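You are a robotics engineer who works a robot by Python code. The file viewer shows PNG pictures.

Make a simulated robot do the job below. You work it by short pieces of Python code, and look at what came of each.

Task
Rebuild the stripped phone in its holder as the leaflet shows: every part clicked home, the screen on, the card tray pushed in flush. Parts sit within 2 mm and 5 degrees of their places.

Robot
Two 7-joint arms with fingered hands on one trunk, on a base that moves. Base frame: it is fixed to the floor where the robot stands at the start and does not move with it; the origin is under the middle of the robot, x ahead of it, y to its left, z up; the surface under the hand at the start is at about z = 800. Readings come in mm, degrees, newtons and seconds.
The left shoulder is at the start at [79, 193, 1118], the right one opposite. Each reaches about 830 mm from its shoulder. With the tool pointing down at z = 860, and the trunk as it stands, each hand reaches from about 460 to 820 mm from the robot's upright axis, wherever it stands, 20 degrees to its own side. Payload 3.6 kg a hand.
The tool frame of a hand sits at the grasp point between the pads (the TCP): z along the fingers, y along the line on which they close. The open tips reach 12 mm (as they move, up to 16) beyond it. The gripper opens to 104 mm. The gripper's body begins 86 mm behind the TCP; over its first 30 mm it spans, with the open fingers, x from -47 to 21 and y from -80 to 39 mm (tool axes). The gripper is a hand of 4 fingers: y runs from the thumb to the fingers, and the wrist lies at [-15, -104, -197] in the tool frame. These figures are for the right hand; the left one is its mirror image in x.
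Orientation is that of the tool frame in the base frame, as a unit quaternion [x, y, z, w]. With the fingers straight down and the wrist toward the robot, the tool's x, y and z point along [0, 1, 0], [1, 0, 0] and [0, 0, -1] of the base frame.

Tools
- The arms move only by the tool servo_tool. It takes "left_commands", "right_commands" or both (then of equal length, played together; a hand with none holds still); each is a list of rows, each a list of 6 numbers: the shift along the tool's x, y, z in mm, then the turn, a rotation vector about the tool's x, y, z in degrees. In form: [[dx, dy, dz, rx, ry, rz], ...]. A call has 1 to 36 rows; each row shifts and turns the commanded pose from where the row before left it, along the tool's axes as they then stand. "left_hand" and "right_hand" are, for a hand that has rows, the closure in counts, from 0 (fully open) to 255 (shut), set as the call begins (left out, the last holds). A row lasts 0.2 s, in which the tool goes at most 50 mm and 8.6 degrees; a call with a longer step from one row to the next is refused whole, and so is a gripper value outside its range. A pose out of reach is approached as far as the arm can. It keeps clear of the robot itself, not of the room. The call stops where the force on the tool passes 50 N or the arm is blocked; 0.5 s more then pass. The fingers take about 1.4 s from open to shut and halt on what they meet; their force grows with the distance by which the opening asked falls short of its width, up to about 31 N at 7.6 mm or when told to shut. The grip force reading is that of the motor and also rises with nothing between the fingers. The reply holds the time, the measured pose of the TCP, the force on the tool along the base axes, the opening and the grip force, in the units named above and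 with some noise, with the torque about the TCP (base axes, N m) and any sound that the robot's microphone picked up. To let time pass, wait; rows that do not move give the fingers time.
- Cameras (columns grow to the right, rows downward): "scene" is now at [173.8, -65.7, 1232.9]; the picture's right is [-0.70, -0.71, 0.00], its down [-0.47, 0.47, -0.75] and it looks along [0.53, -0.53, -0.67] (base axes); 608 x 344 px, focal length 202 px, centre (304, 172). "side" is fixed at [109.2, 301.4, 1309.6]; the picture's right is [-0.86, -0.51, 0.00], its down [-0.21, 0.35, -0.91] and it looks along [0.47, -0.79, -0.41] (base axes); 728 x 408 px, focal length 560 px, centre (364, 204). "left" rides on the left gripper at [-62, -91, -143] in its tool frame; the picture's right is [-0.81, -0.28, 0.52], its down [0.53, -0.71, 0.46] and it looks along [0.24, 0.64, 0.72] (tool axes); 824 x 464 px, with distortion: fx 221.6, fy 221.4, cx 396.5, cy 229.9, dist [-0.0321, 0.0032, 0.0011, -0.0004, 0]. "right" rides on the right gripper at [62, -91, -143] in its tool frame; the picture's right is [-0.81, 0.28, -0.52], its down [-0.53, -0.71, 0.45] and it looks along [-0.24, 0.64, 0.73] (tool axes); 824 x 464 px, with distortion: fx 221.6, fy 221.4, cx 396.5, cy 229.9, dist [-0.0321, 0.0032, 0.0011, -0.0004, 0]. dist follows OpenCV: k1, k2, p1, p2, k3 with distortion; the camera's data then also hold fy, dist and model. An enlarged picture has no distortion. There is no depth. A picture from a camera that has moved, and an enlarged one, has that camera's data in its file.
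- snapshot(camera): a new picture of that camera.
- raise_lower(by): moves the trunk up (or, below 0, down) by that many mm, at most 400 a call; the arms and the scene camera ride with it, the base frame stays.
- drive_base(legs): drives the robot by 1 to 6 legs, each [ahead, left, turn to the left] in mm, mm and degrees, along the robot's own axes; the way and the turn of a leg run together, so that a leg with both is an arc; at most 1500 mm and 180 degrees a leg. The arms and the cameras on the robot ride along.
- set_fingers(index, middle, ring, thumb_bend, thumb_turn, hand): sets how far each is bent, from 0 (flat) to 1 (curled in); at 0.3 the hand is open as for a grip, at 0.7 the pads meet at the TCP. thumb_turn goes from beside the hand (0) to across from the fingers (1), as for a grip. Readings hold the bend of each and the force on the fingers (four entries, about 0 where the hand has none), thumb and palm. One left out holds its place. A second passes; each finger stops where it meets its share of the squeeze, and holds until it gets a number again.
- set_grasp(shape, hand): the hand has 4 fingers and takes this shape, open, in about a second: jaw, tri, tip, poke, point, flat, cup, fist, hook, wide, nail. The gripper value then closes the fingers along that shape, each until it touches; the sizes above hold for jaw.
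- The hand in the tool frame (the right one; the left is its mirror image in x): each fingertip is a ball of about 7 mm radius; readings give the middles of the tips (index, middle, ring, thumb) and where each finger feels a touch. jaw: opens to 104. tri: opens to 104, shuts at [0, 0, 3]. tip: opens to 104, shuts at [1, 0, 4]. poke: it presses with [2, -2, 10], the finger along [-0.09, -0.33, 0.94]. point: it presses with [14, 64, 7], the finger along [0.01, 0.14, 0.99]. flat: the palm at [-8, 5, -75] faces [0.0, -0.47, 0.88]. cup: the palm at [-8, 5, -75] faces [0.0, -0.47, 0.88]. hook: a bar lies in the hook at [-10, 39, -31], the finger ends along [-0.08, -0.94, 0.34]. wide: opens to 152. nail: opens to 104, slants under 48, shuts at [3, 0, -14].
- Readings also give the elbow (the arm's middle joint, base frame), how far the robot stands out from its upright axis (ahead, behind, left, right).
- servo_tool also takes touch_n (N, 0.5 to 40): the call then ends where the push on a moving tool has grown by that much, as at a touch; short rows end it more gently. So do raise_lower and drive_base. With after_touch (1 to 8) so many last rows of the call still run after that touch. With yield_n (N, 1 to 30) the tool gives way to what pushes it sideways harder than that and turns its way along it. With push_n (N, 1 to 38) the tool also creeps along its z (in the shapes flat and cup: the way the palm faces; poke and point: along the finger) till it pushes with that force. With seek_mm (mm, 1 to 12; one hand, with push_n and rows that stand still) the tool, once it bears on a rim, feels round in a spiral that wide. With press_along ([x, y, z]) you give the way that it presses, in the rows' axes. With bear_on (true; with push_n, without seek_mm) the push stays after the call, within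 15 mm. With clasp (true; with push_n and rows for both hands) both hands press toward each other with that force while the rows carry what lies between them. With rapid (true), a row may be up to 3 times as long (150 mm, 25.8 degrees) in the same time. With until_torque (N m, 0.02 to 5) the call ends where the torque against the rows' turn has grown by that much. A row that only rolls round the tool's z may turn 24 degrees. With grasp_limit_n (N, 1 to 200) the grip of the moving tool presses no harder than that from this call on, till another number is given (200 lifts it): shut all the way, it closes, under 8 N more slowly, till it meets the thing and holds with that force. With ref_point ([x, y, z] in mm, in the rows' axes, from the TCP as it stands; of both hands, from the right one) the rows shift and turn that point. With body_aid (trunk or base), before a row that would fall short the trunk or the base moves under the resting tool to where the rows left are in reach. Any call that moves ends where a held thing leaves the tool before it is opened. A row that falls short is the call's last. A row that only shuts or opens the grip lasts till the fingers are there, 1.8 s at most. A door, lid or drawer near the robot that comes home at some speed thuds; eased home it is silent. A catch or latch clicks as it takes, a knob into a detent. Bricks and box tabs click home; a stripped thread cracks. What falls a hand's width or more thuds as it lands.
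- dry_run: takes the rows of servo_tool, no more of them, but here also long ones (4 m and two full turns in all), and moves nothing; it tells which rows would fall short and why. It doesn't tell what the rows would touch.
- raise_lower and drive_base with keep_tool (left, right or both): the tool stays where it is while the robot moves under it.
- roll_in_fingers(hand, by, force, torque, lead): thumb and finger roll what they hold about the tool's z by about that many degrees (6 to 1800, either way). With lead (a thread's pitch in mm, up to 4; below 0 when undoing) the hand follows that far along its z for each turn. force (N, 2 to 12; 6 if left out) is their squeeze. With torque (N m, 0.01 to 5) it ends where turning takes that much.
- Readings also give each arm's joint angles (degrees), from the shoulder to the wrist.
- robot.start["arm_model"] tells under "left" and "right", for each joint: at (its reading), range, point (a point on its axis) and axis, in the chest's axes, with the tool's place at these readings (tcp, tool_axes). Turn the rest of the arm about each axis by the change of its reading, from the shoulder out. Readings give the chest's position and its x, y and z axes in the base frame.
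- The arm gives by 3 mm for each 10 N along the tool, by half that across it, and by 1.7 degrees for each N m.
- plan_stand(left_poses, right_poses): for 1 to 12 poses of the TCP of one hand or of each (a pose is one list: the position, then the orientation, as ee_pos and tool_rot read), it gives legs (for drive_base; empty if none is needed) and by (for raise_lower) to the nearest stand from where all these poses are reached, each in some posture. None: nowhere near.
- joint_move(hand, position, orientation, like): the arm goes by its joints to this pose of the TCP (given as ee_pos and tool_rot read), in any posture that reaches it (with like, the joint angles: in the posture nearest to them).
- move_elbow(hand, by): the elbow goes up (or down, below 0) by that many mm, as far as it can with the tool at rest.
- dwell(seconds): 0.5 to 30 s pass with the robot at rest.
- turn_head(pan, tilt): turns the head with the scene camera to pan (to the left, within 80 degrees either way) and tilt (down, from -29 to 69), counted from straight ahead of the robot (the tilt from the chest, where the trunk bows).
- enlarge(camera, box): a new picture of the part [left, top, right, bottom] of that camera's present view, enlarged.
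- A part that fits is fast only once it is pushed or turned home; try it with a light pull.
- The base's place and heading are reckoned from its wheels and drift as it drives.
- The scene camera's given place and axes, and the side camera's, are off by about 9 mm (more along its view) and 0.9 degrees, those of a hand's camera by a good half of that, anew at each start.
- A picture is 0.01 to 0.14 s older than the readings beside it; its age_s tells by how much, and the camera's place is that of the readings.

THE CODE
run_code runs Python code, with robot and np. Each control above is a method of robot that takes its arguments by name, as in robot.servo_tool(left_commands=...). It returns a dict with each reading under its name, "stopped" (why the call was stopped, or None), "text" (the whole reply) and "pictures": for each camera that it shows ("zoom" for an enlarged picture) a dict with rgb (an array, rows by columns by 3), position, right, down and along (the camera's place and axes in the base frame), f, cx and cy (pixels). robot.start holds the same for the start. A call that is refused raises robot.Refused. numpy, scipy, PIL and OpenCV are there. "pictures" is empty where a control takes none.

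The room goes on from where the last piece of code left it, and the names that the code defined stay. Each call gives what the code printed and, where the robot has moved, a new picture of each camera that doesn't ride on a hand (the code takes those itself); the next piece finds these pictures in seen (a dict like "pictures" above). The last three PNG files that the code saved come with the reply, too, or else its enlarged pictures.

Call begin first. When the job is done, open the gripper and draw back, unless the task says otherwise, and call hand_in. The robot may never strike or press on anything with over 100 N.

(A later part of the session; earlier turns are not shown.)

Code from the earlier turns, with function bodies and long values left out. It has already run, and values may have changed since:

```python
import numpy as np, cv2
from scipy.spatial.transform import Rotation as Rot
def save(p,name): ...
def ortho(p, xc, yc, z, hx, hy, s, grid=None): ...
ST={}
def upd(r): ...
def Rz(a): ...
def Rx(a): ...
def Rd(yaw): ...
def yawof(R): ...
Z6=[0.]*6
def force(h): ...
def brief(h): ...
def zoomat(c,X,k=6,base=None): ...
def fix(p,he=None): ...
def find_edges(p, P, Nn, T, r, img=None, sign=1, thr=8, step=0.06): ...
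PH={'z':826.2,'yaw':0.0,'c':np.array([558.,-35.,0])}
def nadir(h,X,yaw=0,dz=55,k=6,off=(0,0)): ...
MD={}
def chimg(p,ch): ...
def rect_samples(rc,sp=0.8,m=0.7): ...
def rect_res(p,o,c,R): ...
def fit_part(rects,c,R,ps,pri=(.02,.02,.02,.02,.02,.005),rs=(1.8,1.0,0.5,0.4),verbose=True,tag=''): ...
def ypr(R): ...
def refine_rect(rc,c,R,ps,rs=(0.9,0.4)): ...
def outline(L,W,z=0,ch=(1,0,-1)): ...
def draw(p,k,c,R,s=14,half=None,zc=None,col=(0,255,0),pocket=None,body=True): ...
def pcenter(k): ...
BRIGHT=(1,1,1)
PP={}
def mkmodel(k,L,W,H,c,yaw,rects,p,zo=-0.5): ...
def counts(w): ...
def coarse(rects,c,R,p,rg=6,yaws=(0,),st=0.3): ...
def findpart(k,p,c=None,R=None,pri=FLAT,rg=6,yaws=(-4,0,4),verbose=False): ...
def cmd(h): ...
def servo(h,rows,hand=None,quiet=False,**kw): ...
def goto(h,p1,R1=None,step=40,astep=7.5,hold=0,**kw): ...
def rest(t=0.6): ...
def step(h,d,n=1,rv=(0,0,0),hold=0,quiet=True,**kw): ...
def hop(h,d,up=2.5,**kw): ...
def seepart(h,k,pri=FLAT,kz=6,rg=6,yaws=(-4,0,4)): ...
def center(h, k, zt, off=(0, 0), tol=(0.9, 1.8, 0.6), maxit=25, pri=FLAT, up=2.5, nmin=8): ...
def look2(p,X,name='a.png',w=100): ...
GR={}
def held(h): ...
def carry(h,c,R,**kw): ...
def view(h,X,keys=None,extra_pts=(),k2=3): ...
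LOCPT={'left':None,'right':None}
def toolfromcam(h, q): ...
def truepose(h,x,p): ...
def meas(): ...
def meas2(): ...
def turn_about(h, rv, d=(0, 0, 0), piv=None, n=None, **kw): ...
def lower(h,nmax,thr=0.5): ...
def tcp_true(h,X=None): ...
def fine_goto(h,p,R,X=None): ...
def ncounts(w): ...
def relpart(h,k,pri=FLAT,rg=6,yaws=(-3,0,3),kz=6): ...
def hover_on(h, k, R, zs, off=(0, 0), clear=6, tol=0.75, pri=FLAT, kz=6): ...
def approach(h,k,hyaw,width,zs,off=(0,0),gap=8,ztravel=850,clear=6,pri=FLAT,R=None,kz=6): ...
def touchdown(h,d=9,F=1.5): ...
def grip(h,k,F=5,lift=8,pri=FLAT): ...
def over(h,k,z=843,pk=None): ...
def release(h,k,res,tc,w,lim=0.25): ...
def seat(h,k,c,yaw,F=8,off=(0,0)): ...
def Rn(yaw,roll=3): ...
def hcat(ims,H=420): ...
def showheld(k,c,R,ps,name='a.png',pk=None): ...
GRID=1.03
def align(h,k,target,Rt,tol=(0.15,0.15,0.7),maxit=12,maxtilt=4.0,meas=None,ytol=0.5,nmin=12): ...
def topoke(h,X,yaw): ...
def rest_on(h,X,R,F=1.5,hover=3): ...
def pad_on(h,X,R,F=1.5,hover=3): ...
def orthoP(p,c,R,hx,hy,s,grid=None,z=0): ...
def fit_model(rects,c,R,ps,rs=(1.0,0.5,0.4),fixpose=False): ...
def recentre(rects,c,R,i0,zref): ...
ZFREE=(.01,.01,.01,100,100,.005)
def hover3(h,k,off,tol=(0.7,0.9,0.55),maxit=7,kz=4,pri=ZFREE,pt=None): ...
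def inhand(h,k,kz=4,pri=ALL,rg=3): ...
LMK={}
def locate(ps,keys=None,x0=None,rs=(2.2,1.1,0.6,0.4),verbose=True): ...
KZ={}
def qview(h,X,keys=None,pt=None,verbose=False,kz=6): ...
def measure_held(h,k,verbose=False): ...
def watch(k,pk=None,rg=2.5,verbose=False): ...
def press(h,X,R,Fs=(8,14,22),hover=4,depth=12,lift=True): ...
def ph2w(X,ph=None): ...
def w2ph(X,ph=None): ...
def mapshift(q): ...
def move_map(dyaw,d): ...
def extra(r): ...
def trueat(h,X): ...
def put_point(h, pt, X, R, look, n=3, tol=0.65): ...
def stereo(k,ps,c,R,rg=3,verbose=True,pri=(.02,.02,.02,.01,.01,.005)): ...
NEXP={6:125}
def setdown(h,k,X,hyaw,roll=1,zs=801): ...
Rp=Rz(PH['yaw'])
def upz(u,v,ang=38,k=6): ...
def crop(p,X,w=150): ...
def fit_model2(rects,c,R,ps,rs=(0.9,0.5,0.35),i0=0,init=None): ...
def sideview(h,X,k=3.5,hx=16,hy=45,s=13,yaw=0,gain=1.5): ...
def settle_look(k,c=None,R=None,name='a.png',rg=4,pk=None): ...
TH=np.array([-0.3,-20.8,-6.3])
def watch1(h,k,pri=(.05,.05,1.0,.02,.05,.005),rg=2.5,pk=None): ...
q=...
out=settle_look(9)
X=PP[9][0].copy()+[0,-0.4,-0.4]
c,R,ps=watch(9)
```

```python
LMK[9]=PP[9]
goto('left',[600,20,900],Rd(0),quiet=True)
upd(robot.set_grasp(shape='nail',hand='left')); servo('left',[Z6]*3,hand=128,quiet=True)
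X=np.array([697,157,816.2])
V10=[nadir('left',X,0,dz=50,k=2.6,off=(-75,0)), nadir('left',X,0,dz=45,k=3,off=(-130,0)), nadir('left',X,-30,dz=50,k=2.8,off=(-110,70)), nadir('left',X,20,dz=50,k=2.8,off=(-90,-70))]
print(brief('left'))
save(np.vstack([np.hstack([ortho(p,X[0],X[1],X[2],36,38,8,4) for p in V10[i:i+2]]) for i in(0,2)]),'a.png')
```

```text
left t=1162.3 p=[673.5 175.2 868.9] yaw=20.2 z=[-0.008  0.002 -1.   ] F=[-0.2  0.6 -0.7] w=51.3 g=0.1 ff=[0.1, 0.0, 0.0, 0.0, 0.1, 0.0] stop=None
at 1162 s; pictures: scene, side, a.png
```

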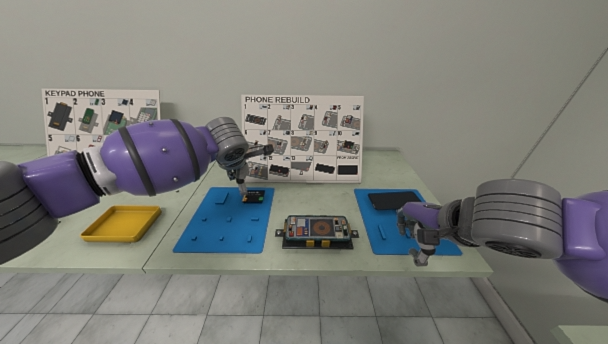

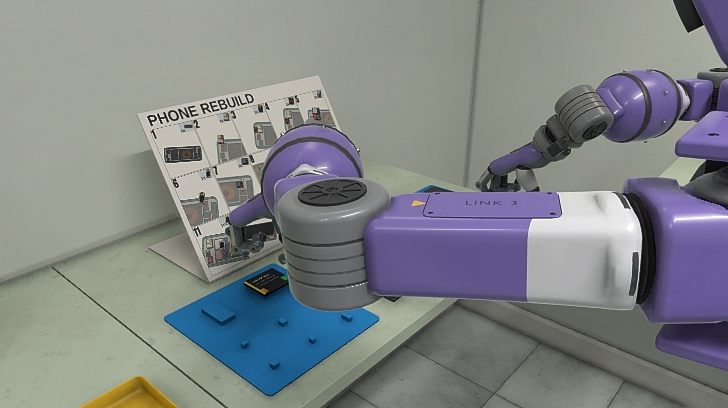

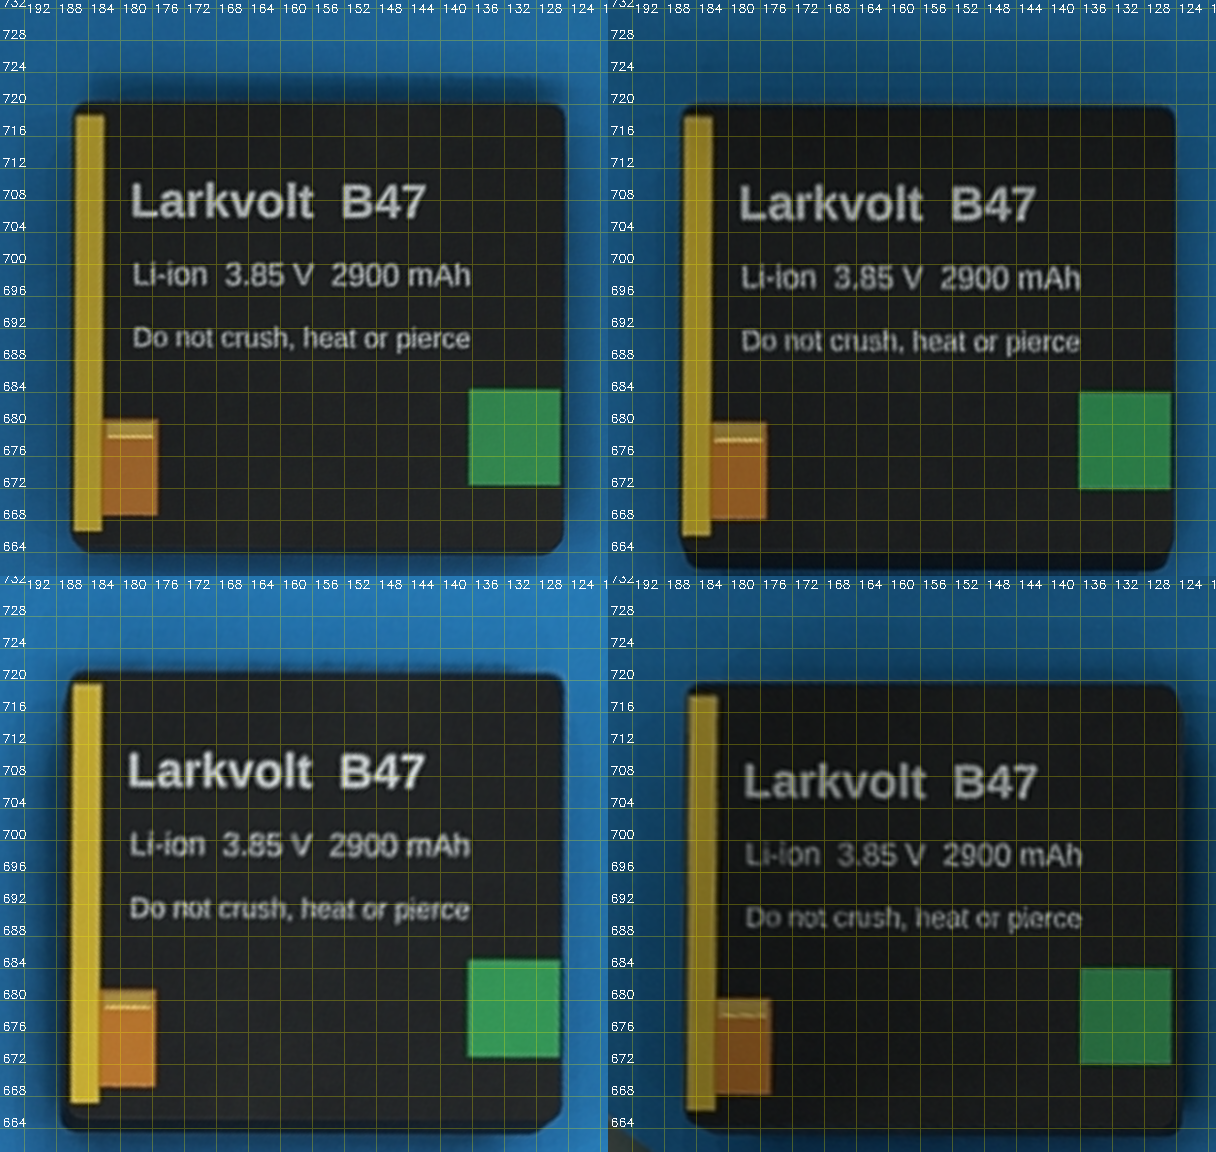

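```python
r10=[{'r':[-20.2,-8.2,-30.1,-18.6],'z':0,'ch':(-0.3,1,0)},{'r':[-26,26,27.1,30.6],'z':0,'ch':(1,1,-1),'e':(0,1,2)},{'r':[-24,-12,20.1,27],'z':0,'ch':(1,0,-0.3),'e':(0,1,2)}]
r10,cs,R=fit_model2(r10,[692.6,155.1,816.2],Rz(-0.3),V10,init=[0,1,2])
for p,c in zip(V10,cs):
    o=refine_rect({'r':[-28,28,-31,31],'z':0,'ch':(0.7,0,-1),'m':4,'thr':4},c,R,[p],rs=(3,1.0,0.5)); d=R.T@(p['position']-c); print(o['r'],np.round([(d[0]+28)/d[2],(d[0]-28)/d[2],(d[1]+31)/d[2],(d[1]-31)/d[2]],2))
```

```text
med 0.029 yaw -0.4218790717368181 [[692.8 155.3 816.2]
 [692.4 155.1 816.2]
 [693.4 155.4 816.2]
 [692.4 154.9 816.2]]
   [-20.33, -8.27, -30.44, -19.04] 0.0
   [-26.32, 26.13, 26.96, 30.6] -0.47
   [-24.31, -12.17, 19.88, 27.0] -0.38
[-29.14, 27.42, -30.91, 30.74] [-0.2  -0.5   0.18 -0.15]
[-30.65, 27.49, -31.04, 30.84] [-0.52 -0.82  0.16 -0.18]
[-30.13, 27.6, -30.89, 31.05] [-0.4  -0.69  0.51  0.19]
[-29.38, 27.2, -31.31, 30.48] [-0.26 -0.55 -0.2  -0.52]
at 1162 s; pictures: none, as the robot has not moved
```

```python
off=np.array([-0.15,-0.08])
for rc in r10: rc['r']=[round(float(a),2) for a in np.array(rc['r'])-[off[0],off[0],off[1],off[1]]]
cs=[c+R@[off[0],off[1],0] for c in cs]
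_rs=rect_samples
def rect_samples(rc,sp=0.8,m=0.7):
    if 'pts' in rc: return rc['pts']
    return _rs(rc,sp,m)
def textfeat(p,c,R,box,z,nmax=60,s=16,ch=BRIGHT):
    x0,x1,y0,y1=box; cc=c+R@[(x0+x1)/2,(y0+y1)/2,z]; hx,hy=(x1-x0)/2,(y1-y0)/2
    im=orthoP(p,cc,R,hx,hy,s).astype(np.float32)@(np.array(ch,np.float32)/np.linalg.norm(ch)); im=cv2.GaussianBlur(im,(0,0),1.2)
    gy=-cv2.Sobel(im,-1,1,0); gx=-cv2.Sobel(im,-1,0,1)
    B=lambda a:cv2.GaussianBlur(a,(0,0),0.3*s); a,b,d=B(gx*gx),B(gx*gy),B(gy*gy); coh=np.sqrt((a-d)**2+4*b*b)/(a+d+1e-6); mag=np.hypot(gx,gy)
    P=[];Nn=[];sc=mag*coh**4
    for want in(0,1):
        s2=sc*((np.abs(gx)>np.abs(gy))==bool(want))
        for i in range(nmax//2):
            r,cl=np.unravel_index(s2.argmax(),s2.shape)
            if s2[r,cl]<0.2*sc.max(): break
            cv2.circle(s2,(int(cl),int(r)),int(1.1*s),0,-1)
            P.append([x1-(r+.5)/s,y1-(cl+.5)/s,z]); Nn.append([-gx[r,cl]/mag[r,cl],-gy[r,cl]/mag[r,cl],0])
    P=np.array(P);Nn=np.array(Nn,float);T=np.cross([0,0,1],Nn)
    o,ok,_=find_edges(p,c+P@R.T,Nn@R.T,T@R.T,0.4,img=chimg(p,ch),sign=-1); P=(P+Nn*o[:,None])[ok]
    return {'pts':(P,Nn[ok],T[ok],np.zeros(ok.sum(),int)),'r':list(box),'z':z,'ch':ch}
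tf=textfeat(V10[0],cs[0],R,[12,19,-16,25],-0.45); print(len(tf['pts'][0]))
MD[10]={'L':56,'W':62,'H':4.9,'rects':r10+[tf]}; KZ[10]=3; PP[10]=(np.mean(cs,0),R)
for p in V10: findpart(10,p,pri=ZFREE,verbose=True,rg=2,yaws=(0,))
NW=np.array([-1.0,0.0,-3.3]); c=PP[10][0]; Rh=Rd(ypr(R)[0])@Rx(1.0); T=c+[0,0,12]-Rh@NW
servo('left',[Z6]*3,hand=124,quiet=True)
goto('left',[T[0],T[1],860],Rh,quiet=True); goto('left',T,Rh,quiet=True,step=15)
for it in range(5):
    c2,R2,n,tp,tR,p=relpart('left',10,ZFREE,kz=3,yaws=(0,)); e=c2+[0,0,4.0]-(tp+tR@NW); print(n,np.round(c2,2),np.round(e,2),ypr(R2)[0]-yawof(tR))
    if np.abs(e).max()<0.6: break
    step('left',e,2)
print(brief('left')); look2(p,c2); save(draw(p,10,c2,R2,s=7),'b.png')
```

```text
58
part10 fit c [692.71 155.22 816.02] ypr [-0.38 -0.   -0.  ] n [175] inl 171 med 0.016
part10 fit c [691.82 155.05 816.99] ypr [-0.45 -0.    0.  ] n [175] inl 169 med 0.032
part10 fit c [693.17 155.46 816.51] ypr [-0.48 -0.    0.  ] n [175] inl 159 med 0.045
part10 fit c [692.43 155.01 815.61] ypr [-0.3  0.   0. ] n [175] inl 160 med 0.045
144 [692.92 155.75 816.1 ] [-0.   -0.15 -8.15] -0.09261952164481413
145 [693.2  154.63 816.98] [-0.09  0.08  0.1 ] -0.0872606060643446
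left t=1166.9 p=[692.1 156.8 817. ] yaw=-0.3 z=[-0.016  0.    -1.   ] F=[-0.6  0.3  0.3] w=52.7 g=0.0 ff=[0.0, 0.1, 0.0, 0.1, 0.0, 0.1] stop=None
at 1167 s; pictures: scene, side, a.png, b.png
```

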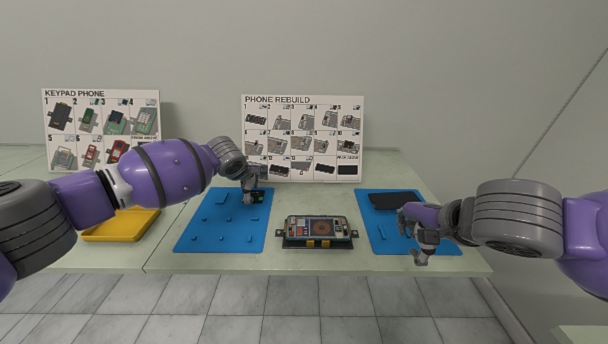

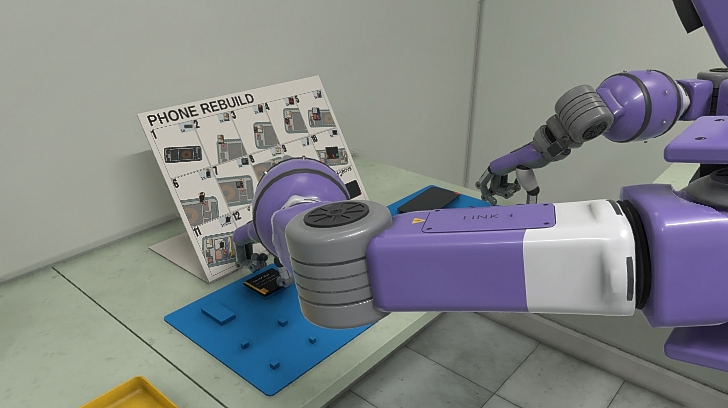

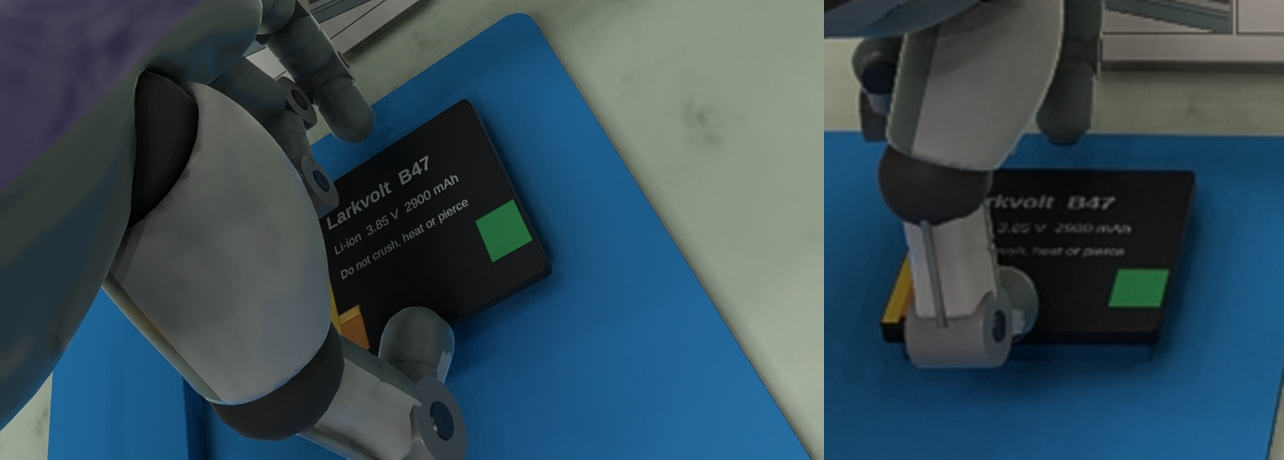

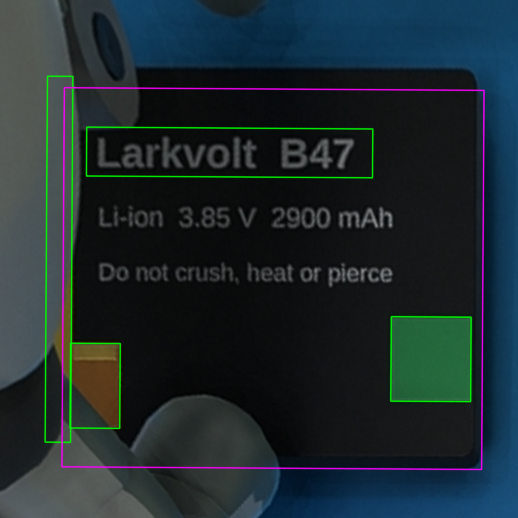

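```python
PP[10]=(c2,R2)
servo('left',[Z6]*4,hand=127,quiet=True)
def rel(h,k,pri=ZFREE):
    c2,R2,n,tp,tR,p=relpart(h,k,pri,kz=KZ.get(k,6),yaws=(0,),rg=4); g=tR.T@(c2-tp); print('  n',n,'in tool',np.round(g,2),'dyaw %.1f'%(ypr(R2)[0]-yawof(tR)),'w',ST[h+'_width'],ST[h+'_finger forces'],np.round(force(h),1)); return g,c2,R2,tR,p
for zt in(-2.4,-4.5,-6.7):
    g,c2,R2,tR,p=rel('left',10)
    d=tR@(g-np.array([-0.8,-0.2,zt])); d=np.round(d/GRID)*GRID
    if np.any(d[:2]) and zt>-3: step('left',[d[0],d[1],0],1)
    r=step('left',[0,0,d[2]],max(1,int(abs(d[2])*2)),touch_n=1.5)
    if r['stopped']: break
g,c2,R2,tR,p=rel('left',10); save(fix(zoomat('left',c2+[20,0,0],6)),'a.png')
```

```text
n 144 in tool [-0.9   0.01  0.62] dyaw -0.1 w 51.5 [0.1, 0.0, 0.0, 0.0, 0.1, 0.0] [ 0.2 -0.4 -0.6]
  n 136 in tool [-0.86 -0.04 -2.68] dyaw -0.1 w 51.5 [0.0, 0.0, 0.0, 0.1, 0.0, 0.1] [-0.  -0.4 -0.1]
  n 124 in tool [-0.93 -0.09 -5.87] dyaw -0.0 w 51.5 [0.0, 0.0, 0.0, 0.0, 0.1, 0.0] [ 1.2  0.2 -0.6]
  n 122 in tool [-0.97 -0.08 -6.82] dyaw -0.0 w 51.5 [0.0, 0.0, 0.0, 0.0, 0.1, 0.1] [0.2 0.2 0.6]
at 1173 s; pictures: scene, side, a.png
```

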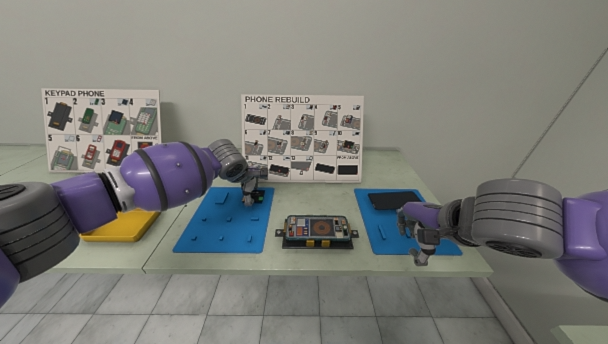

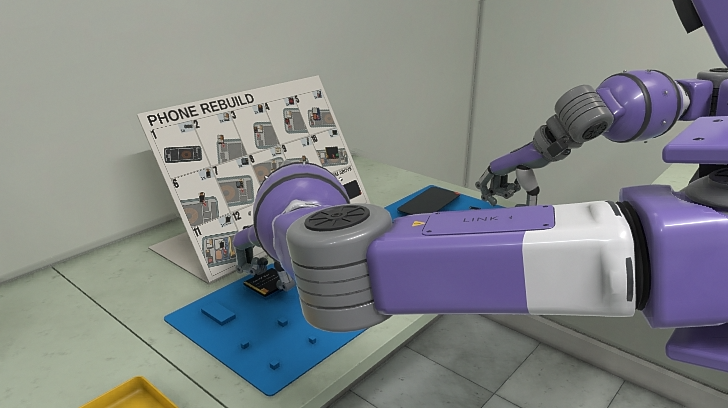

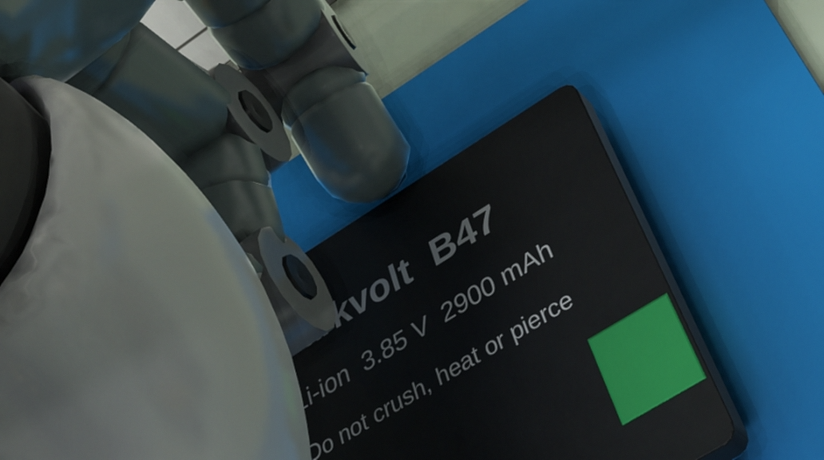

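```python
tp,tR=toolfromcam('left',p); GR['left']=(tR.T@(c2-tp),tR.T@R2)
servo('left',[Z6]*5,hand=255,grasp_limit_n=6,quiet=True); rest(); print(brief('left'))
p,c3=inhand('left',10,kz=3)
step('left',[0,0,3.1],4); p,c3=inhand('left',10,kz=3)
rest(2); p,c3=inhand('left',10,kz=3); print(ST['left_fingertips'])
look2(p,c3)
```

```text
left t=1175.7 p=[692.4 156.9 810. ] yaw=-0.4 z=[-0.018 -0.    -1.   ] F=[ 0.9 -0.1  0.6] w=50.0 g=6.6 ff=[4.8, 0.0, 0.1, 0.0, 4.7, 0.0] stop=None
  in hand 129 [-0.88  0.75 -6.65] ypr [-0.1 -0.1  0.1] left t=1176.2 p=[692.4 156.9 810. ] yaw=-0.4 z=[-0.018 -0.    -1.   ] F=[-0.4  0.1 -0.1] w=50.0 g=6.3 ff=[4.7, 0.0, 0.0, 0.0, 4.7, 0.0] stop=None
  in hand 126 [-0.86  0.83 -6.4 ] ypr [-0.2  0.1  2.1] left t=1177.8 p=[691.7 155.3 813.5] yaw=-0.4 z=[-0.018 -0.    -1.   ] F=[0.8 1.2 0.3] w=50.0 g=6.1 ff=[4.5, 0.0, 0.0, 0.1, 4.5, 0.1] stop=None
  in hand 126 [-0.87  0.82 -6.42] ypr [-0.2  0.1  2.1] left t=1180.3 p=[691.7 155.3 813.4] yaw=-0.4 z=[-0.018 -0.    -1.   ] F=[ 0.1 -0.8  0.4] w=50.0 g=5.8 ff=[4.5, 0.0, 0.0, 0.0, 4.5, 0.0] stop=None
[[-0.8, 31.6, -12.3], [9.2, -2.0, -59.0], [25.3, -3.8, -65.6], [-1.3, -31.5, -13.3]]
at 1180 s; pictures: scene, side, a.png
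```

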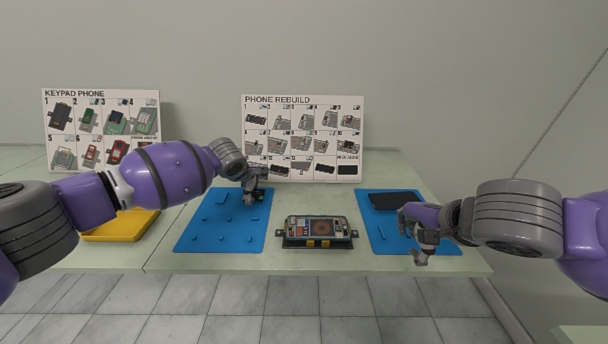

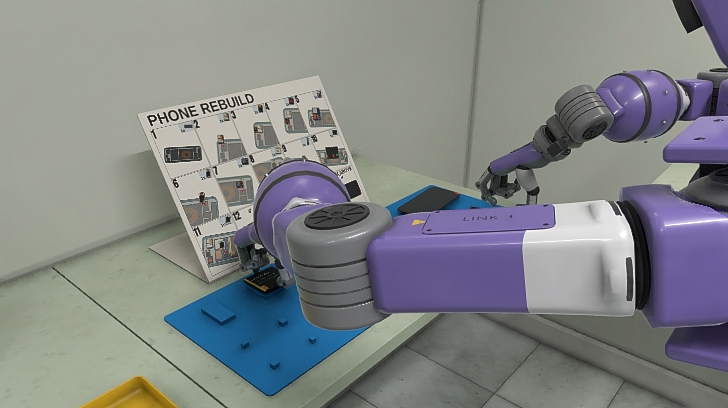

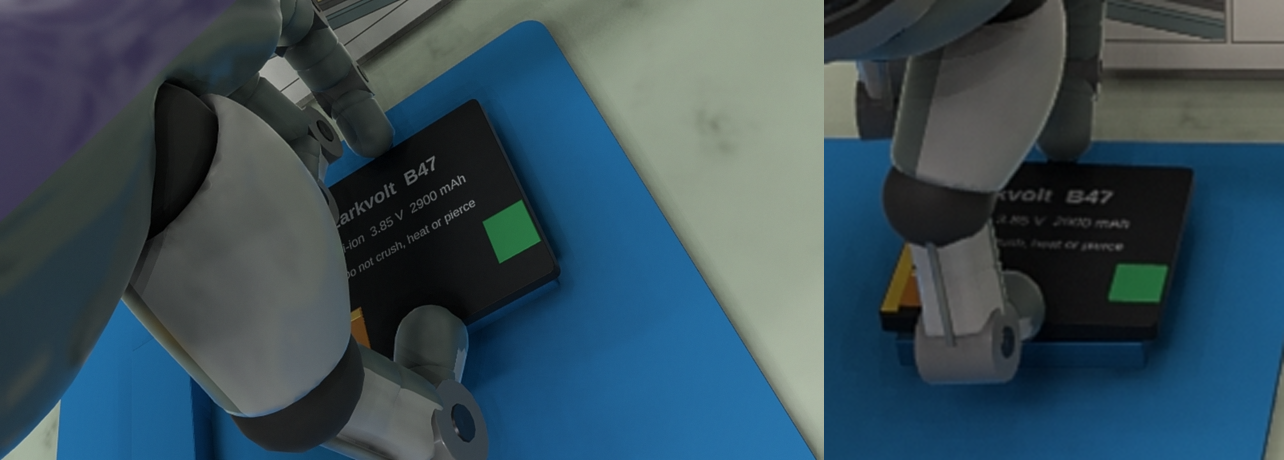

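```python
step('left',[0,0,12],6); p,c3=inhand('left',10,kz=3)
ff=ST['left_finger forces']
if min(ff[0],ff[4])>3 and abs(ypr(held('left')[1])[2])<6 and GR['left'][0][2]<-5.8:
    tc=pcenter(10)
    goto('left',[660,110,846],quiet=True,step=10); p,c3=inhand('left',10,kz=3)
    carry('left',[tc[0],tc[1],850],Rp,step=12,quiet=True); p,c3=inhand('left',10,kz=3)
    goto('right',[520,-280,900],Rd(10),quiet=True); goto('right',[640,-220,900],Rd(55),quiet=True); goto('right',[640,-190,875],Rd(55),quiet=True)
    FREE=[]; LOCPT['left']=[555,-95,827]; LOCPT['right']=[555,-95,827]
    c,R,n,ps=measure_held('left',10,verbose=True); print(n,c,ypr(R),tc,GR['left'][0]); print([mapshift(q) for q in ps]); print(brief('left'))
    showheld(10,c,R,ps)
```

```text
in hand 126 [-0.43  0.86 -6.39] ypr [-1.   0.2  2.8] left t=1182.5 p=[691.6 155.6 824.9] yaw=-0.2 z=[-0.018 -0.    -1.   ] F=[-0.5  0.  -1.1] w=49.9 g=5.9 ff=[4.9, 0.1, 0.0, 0.0, 4.8, 0.1] stop=None
  in hand 126 [-0.41  0.91 -6.31] ypr [-1.   0.3  3.3] left t=1184.5 p=[659.5 107.2 847.1] yaw=-0.4 z=[-0.022  0.002 -1.   ] F=[-0.1  0.9  0.2] w=49.9 g=6.1 ff=[4.8, 0.1, 0.0, 0.1, 4.7, 0.0] stop=None
  in hand 125 [-1.01  0.74 -6.37] ypr [ 0.8 -0.5  0.2] left t=1188.7 p=[557.5 -48.5 843.3] yaw=0.7 z=[-0.013 -0.059 -0.998] F=[-0.7  0.3  0.2] w=49.9 g=5.9 ff=[5.6, 0.1, 0.0, 0.0, 5.6, 0.1] stop=None
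locate left inl 784 dW [ 0.33  1.28 -0.73] rot [0.07 0.14 0.29]
locate right inl 710 dW [1.25 0.95 0.93] rot [-0.03 -0.    0.18]
part10 c [558.25 -48.46 850.55] ypr [ 1.16 -0.42  1.27] inl 274
274 [558.253 -48.463 850.545] [ 1.156 -0.421  1.273] [558.136 -48.701 826.963] [-1.01   0.798 -6.28 ]
[array([-0.32 , -0.148, -1.58 ,  0.697]), array([-0.146, -1.041, -0.747, -0.71 ])]
left t=1192.8 p=[557.5 -48.1 844.7] yaw=0.7 z=[-0.01  -0.062 -0.998] F=[ 0.5  1.2 -0.8] w=49.9 g=5.8 ff=[5.5, 0.0, 0.0, 0.1, 5.6, 0.0] stop=None
at 1193 s; pictures: scene, side, a.png
```

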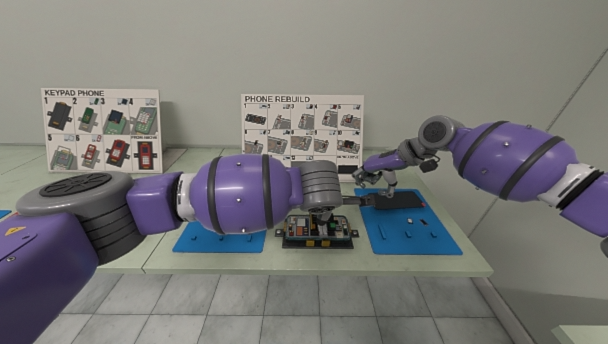

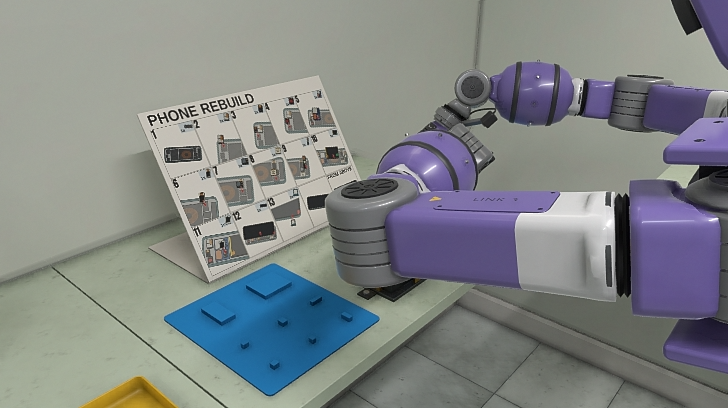

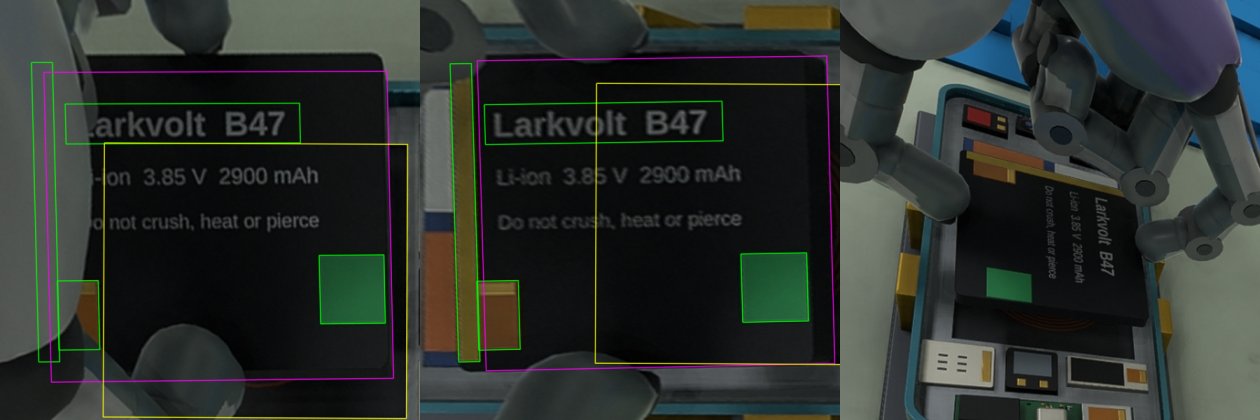

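```python
NEXP[10]=270
res=align('left',10,[tc[0],tc[1],838],Rp,tol=(0.35,0.35,0.7),maxtilt=0.6,ytol=0.35,maxit=6)
if res: res=align('left',10,[tc[0],tc[1],833.4],Rp,tol=(0.13,0.13,0.6),maxtilt=0.8,ytol=0.26,maxit=12)
for z in(832.3,831.3):
    if res: res=align('left',10,[tc[0],tc[1],z],Rp,tol=(0.16,0.16,0.55),maxtilt=0.8,ytol=0.3,maxit=4)
if res: showheld(10,*res)
print(brief('left'),GR['left'][0])
```

```text
0:n273 e[ -0.1   -0.25 -10.04] r[-1.3  0.4 -1.4] ff5.6,5.5 gz-6.3
 1:n275 e[-0.06  0.17 -0.34] r[-0.6  0.3  0.2] ff5.6,5.6 gz-6.2
ok
 0:n276 e[-0.11  0.15 -4.97] r[-0.6  0.3  0.2] ff5.7,5.6 gz-6.2
 1:n269 e[0.06 0.22 0.12] r[-0.8 -0.2  0.2] ff5.5,5.6 gz-6.2
 2:n267 e[-0.18 -0.18  0.45] r[-1.5  0.2  1.8] ff5.1,5.1 gz-6.1
 3:n275 e[-0.15  0.02  0.64] r[-0.7 -0.4 -0.2] ff5.2,5.0 gz-6.1
 4:n263 e[-0.05  0.64 -0.27] r[-0.1 -0.4 -1. ] ff4.4,4.3 gz-6.1
 5:n268 e[-0.04  0.78 -1.21] r[ 0.3 -0.4  0. ] ff4.4,4.4 gz-6.1
 6:n276 e[-0.19 -0.61  0.35] r[ 0.7 -0.5 -0. ] ff4.4,4.4 gz-6.0
 7:n264 e[-0.51  0.53  0.6 ] r[-0.3 -0.7 -1.8] ff4.9,4.8 gz-5.9
 8:n268 e[ 0.24 -0.04 -0.68] r[0.1 0.6 0.3] ff4.8,4.8 gz-6.0
 9:n272 e[ 0.21 -0.47  0.56] r[-0.2  0.6  0.6] ff4.9,4.9 gz-5.9
 10:n259 e[-0.8  -0.11  0.6 ] r[0.7 0.6 0.2] ff5.0,4.9 gz-6.0
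 11:n263 e[ 0.6  -0.29  0.79] r[0.1 0.6 0.1] ff4.9,5.0 gz-5.9
not aligned
 0:n262 e[ 0.6  -0.22 -0.34] r[0.1 0.6 0.2] ff4.8,5.0 gz-5.9
 1:n271 e[-0.03  0.21 -0.27] r[ 0.3 -0.4  0.2] ff4.8,5.0 gz-5.9
 2:n261 e[-0.05 -0.02 -0.06] r[-0.2 -0.4  0.2] ff5.1,5.1 gz-5.9
ok
 0:n273 e[ 0.11 -0.84 -0.9 ] r[-0.9 -0.5  2.7] ff5.1,5.1 gz-5.8
 1:n266 e[-0.01  0.99 -0.82] r[-0.3 -0.6 -0.6] ff5.0,4.9 gz-5.8
 2:n264 e[0.09 0.93 0.25] r[ 0.3 -0.6 -2.1] ff4.8,4.7 gz-5.8
 3:n267 e[ 1.19 -0.17  0.46] r[ 0.1 -0.2 -0. ] ff4.8,4.8 gz-5.8
not aligned
left t=1212.5 p=[554.9 -47.  827.5] yaw=-1.0 z=[-0.012 -0.141 -0.99 ] F=[ 0.2  0.5 -1.6] w=50.1 g=5.7 ff=[4.8, 0.0, 0.1, 0.0, 4.8, 0.1] stop=None [-1.346  0.849 -5.759]
at 1212 s; pictures: scene, side, a.png
```

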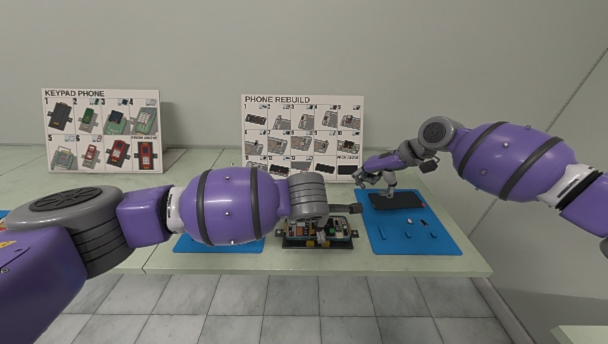

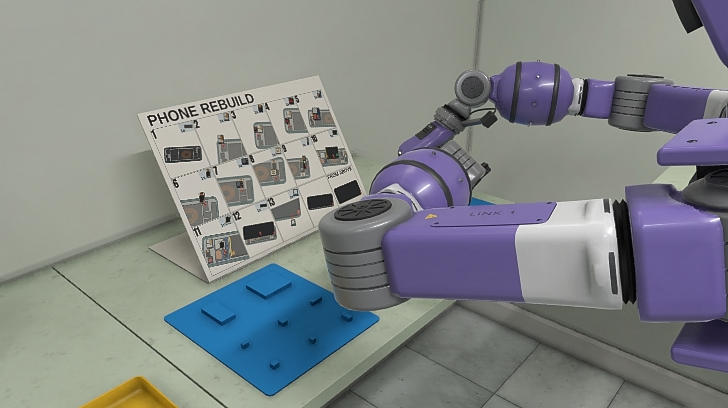

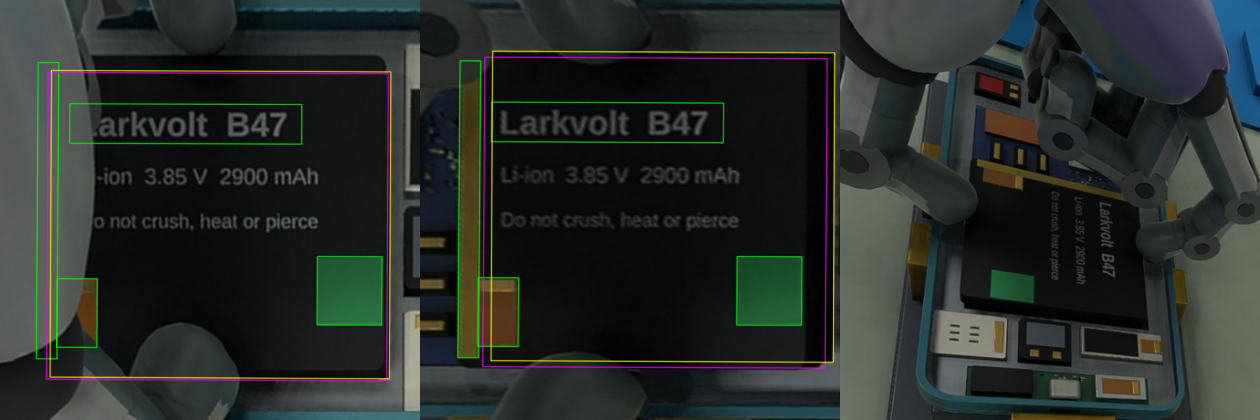

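```python
def err(h,k,tc):
    c,R,n,ps=measure_held(h,k); cb=c-R[:,2]*MD[k]['H']; e=np.r_[tc[:2]-cb[:2],cb[2]]; dr=np.degrees(Rot.from_matrix(Rp@R.T).as_rotvec())
    print(f' n{n} e{np.round(e,2)} r{np.round(dr,2)} ff{ST[h+"_finger forces"]} F{np.round(force(h),1)} gz{GR[h][0][2]:.2f}'); return e,dr,(c,R,ps)
step('left',[1.03,0,0],2)
e,dr,res=err('left',10,tc)
if np.abs(e[:2]).max()<0.24 and abs(dr[2])<0.35:
    servo('left',[Z6]*4,hand=120,quiet=True); print(brief('left')); out=settle_look(10)
```

```text
n265 e[ -0.7   -0.87 826.82] r[-1.24 -0.06  0.89] ff[5.2, 0.1, 0.1, 0.0, 5.4, 0.1] F[-0.5  0.7 -0.4] gz-5.63
at 1214 s; pictures: scene, side, 3976_zoom.png, 3978_zoom.png, 3979_zoom.png
```

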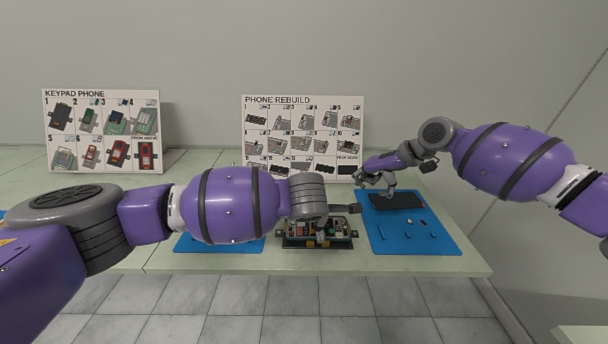

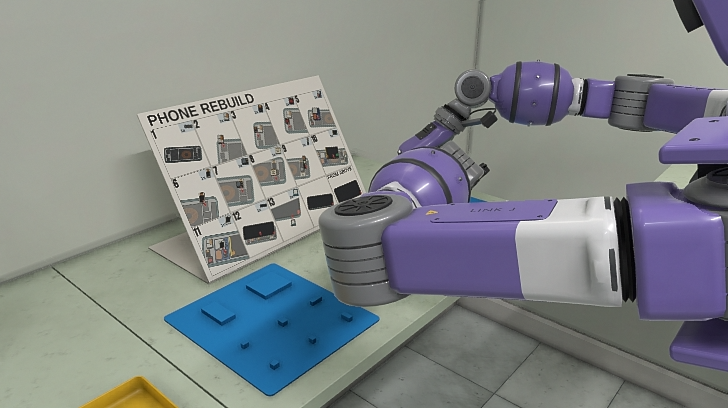

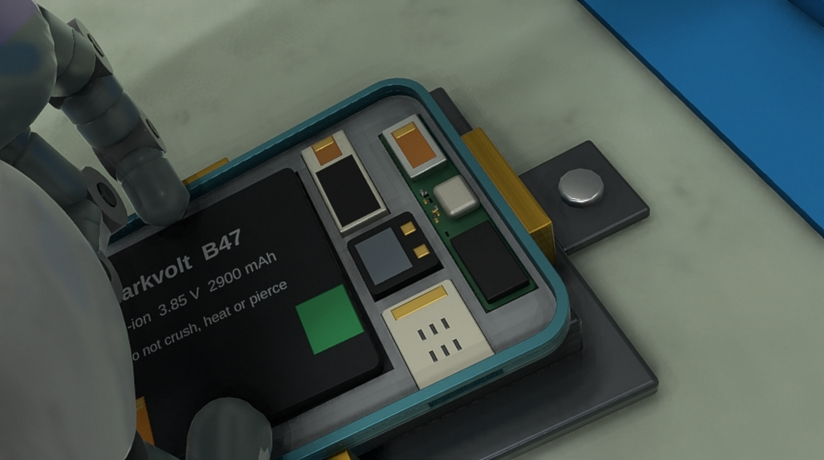

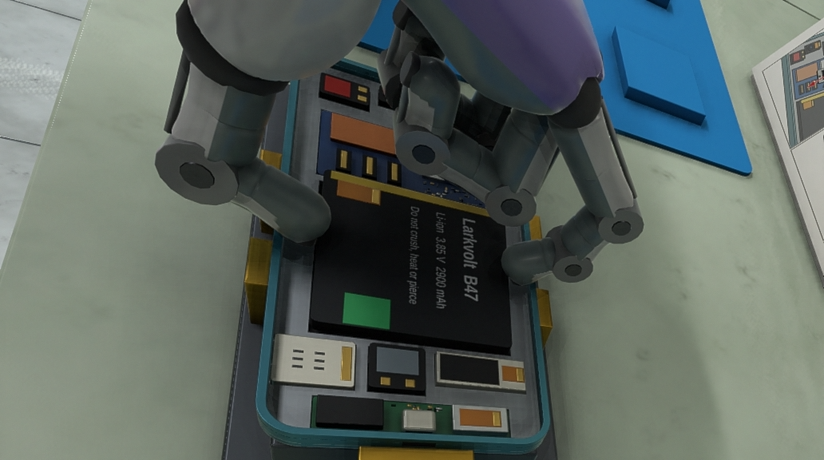

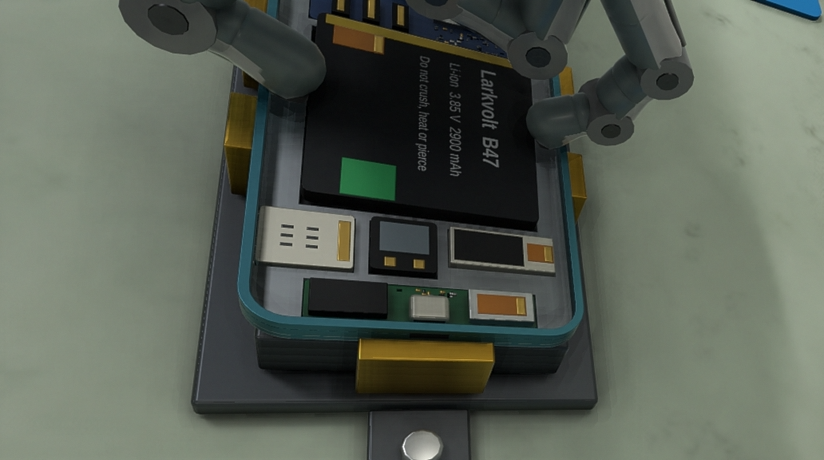

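```python
step('left',[-1.0,-0.9,0],3)
e,dr,res=err('left',10,tc); showheld(10,*res)
```

```text
n263 e[  0.3    0.21 827.46] r[-1.12 -0.11  0.88] ff[5.2, 0.0, 0.0, 0.0, 5.1, 0.0] F[ 0.2 -0.6 -0.3] gz-5.65
at 1215 s; pictures: scene, side, a.png
```

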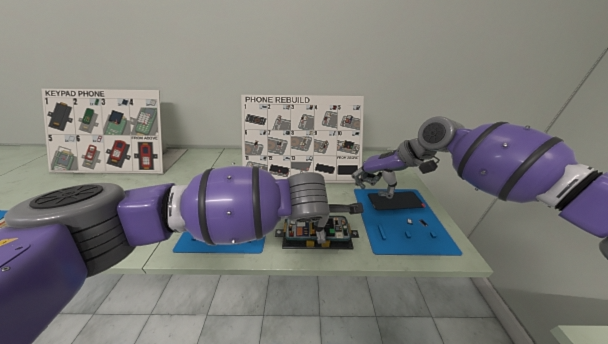

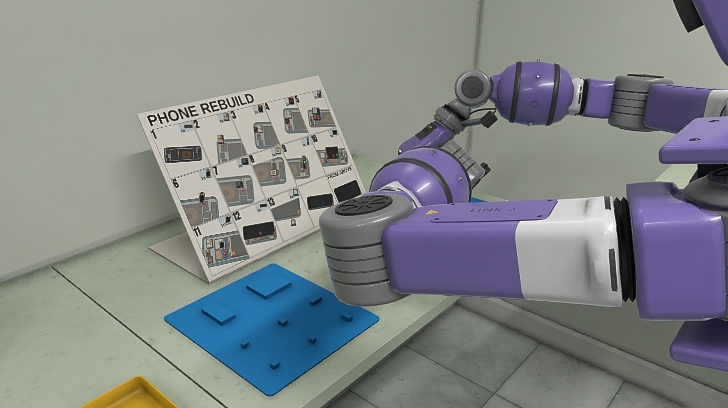

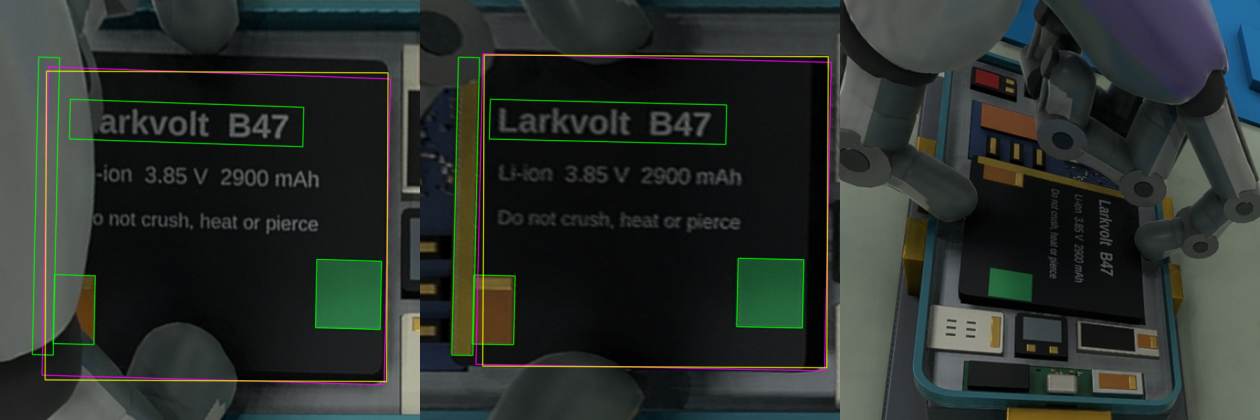

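```python
turn_about('left',[0,0,0.9],n=3)
e,dr,res=err('left',10,tc)
if np.abs(e[:2]).max()<0.26 and abs(dr[2])<0.35:
    servo('left',[Z6]*4,hand=120,quiet=True); print(brief('left')); out=settle_look(10)
else: showheld(10,*res)
```

```text
n267 e[  0.22   0.09 828.27] r[-1.68 -0.16  0.14] ff[5.2, 0.0, 0.0, 0.0, 5.1, 0.1] F[ 0.4 -0.  -0.3] gz-5.59
left t=1217.7 p=[556.6 -49.1 829.5] yaw=-0.3 z=[-0.013 -0.143 -0.99 ] F=[ 1.4 -0.3  4.2] w=54.5 g=0.1 ff=[1.6, 0.0, 0.0, 0.0, 2.5, 0.0] stop=None
part10 c [557.98 -48.58 830.51] ypr [-0.26 -0.04  0.29] inl 274
bottom centre - pocket [-0.15  0.15 -1.35] ypr [ 0.  -0.   0.3]
at 1218 s; pictures: scene, side, a.png
```

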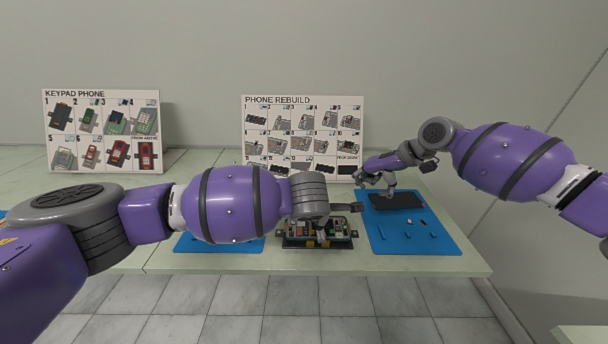

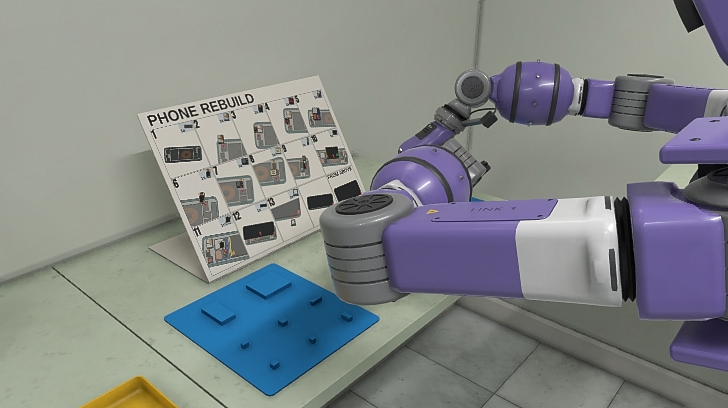

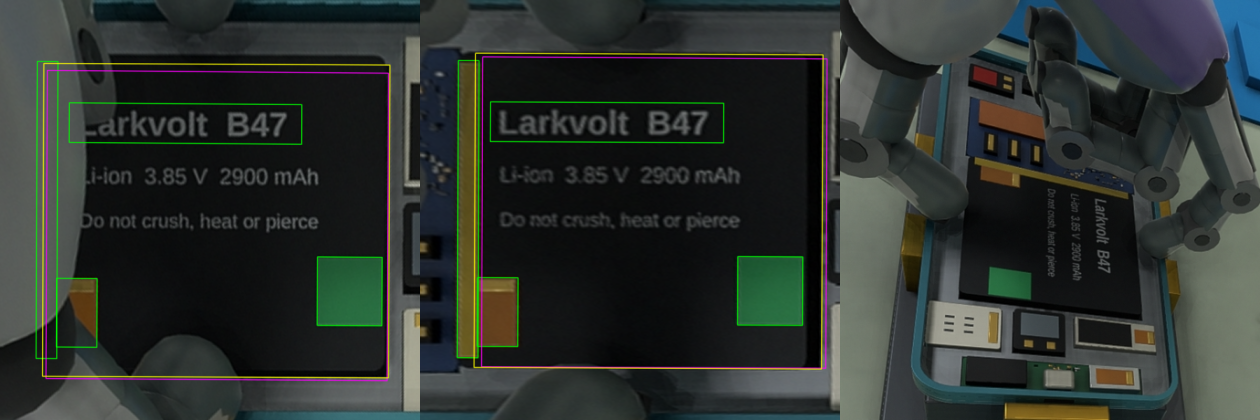

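```python
PP[10]=(out[0],out[1]); X=PP[10][0].copy()+[0,0,-0.4]
topoke('left',X,0)
press('left',X,Rd(0)@Rx(-10))
step('left',[10,20,8],2)
c,R,ps=watch(10); print(c); showheld(10,c,R,ps); print([mapshift(q) for q in ps])
```

```text
left t=1229.4 p=[554.7 -46.1 841. ] yaw=0.2 z=[ 0.181 -0.    -0.983] F=[ 0.2 -1.   1.8] w=0.0 g=0.1 ff=[2.0, 0.1, 0.1, 0.0, 0.0, 0.1] stop=stopped in row 17 (left hand): the force on the tool changed by as much as  heard: snap | 
SNAP
  n 314 off [ 0.12  0.02 -1.31] ypr [ 0.  -0.   0.3] ff 0.0 0.0
[558.252 -48.71  830.549]
[array([-0.151, -0.998, -0.365, -0.852]), array([-0.127, -0.701, -0.579, -1.135])]
at 1232 s; pictures: scene, side, a.png
```

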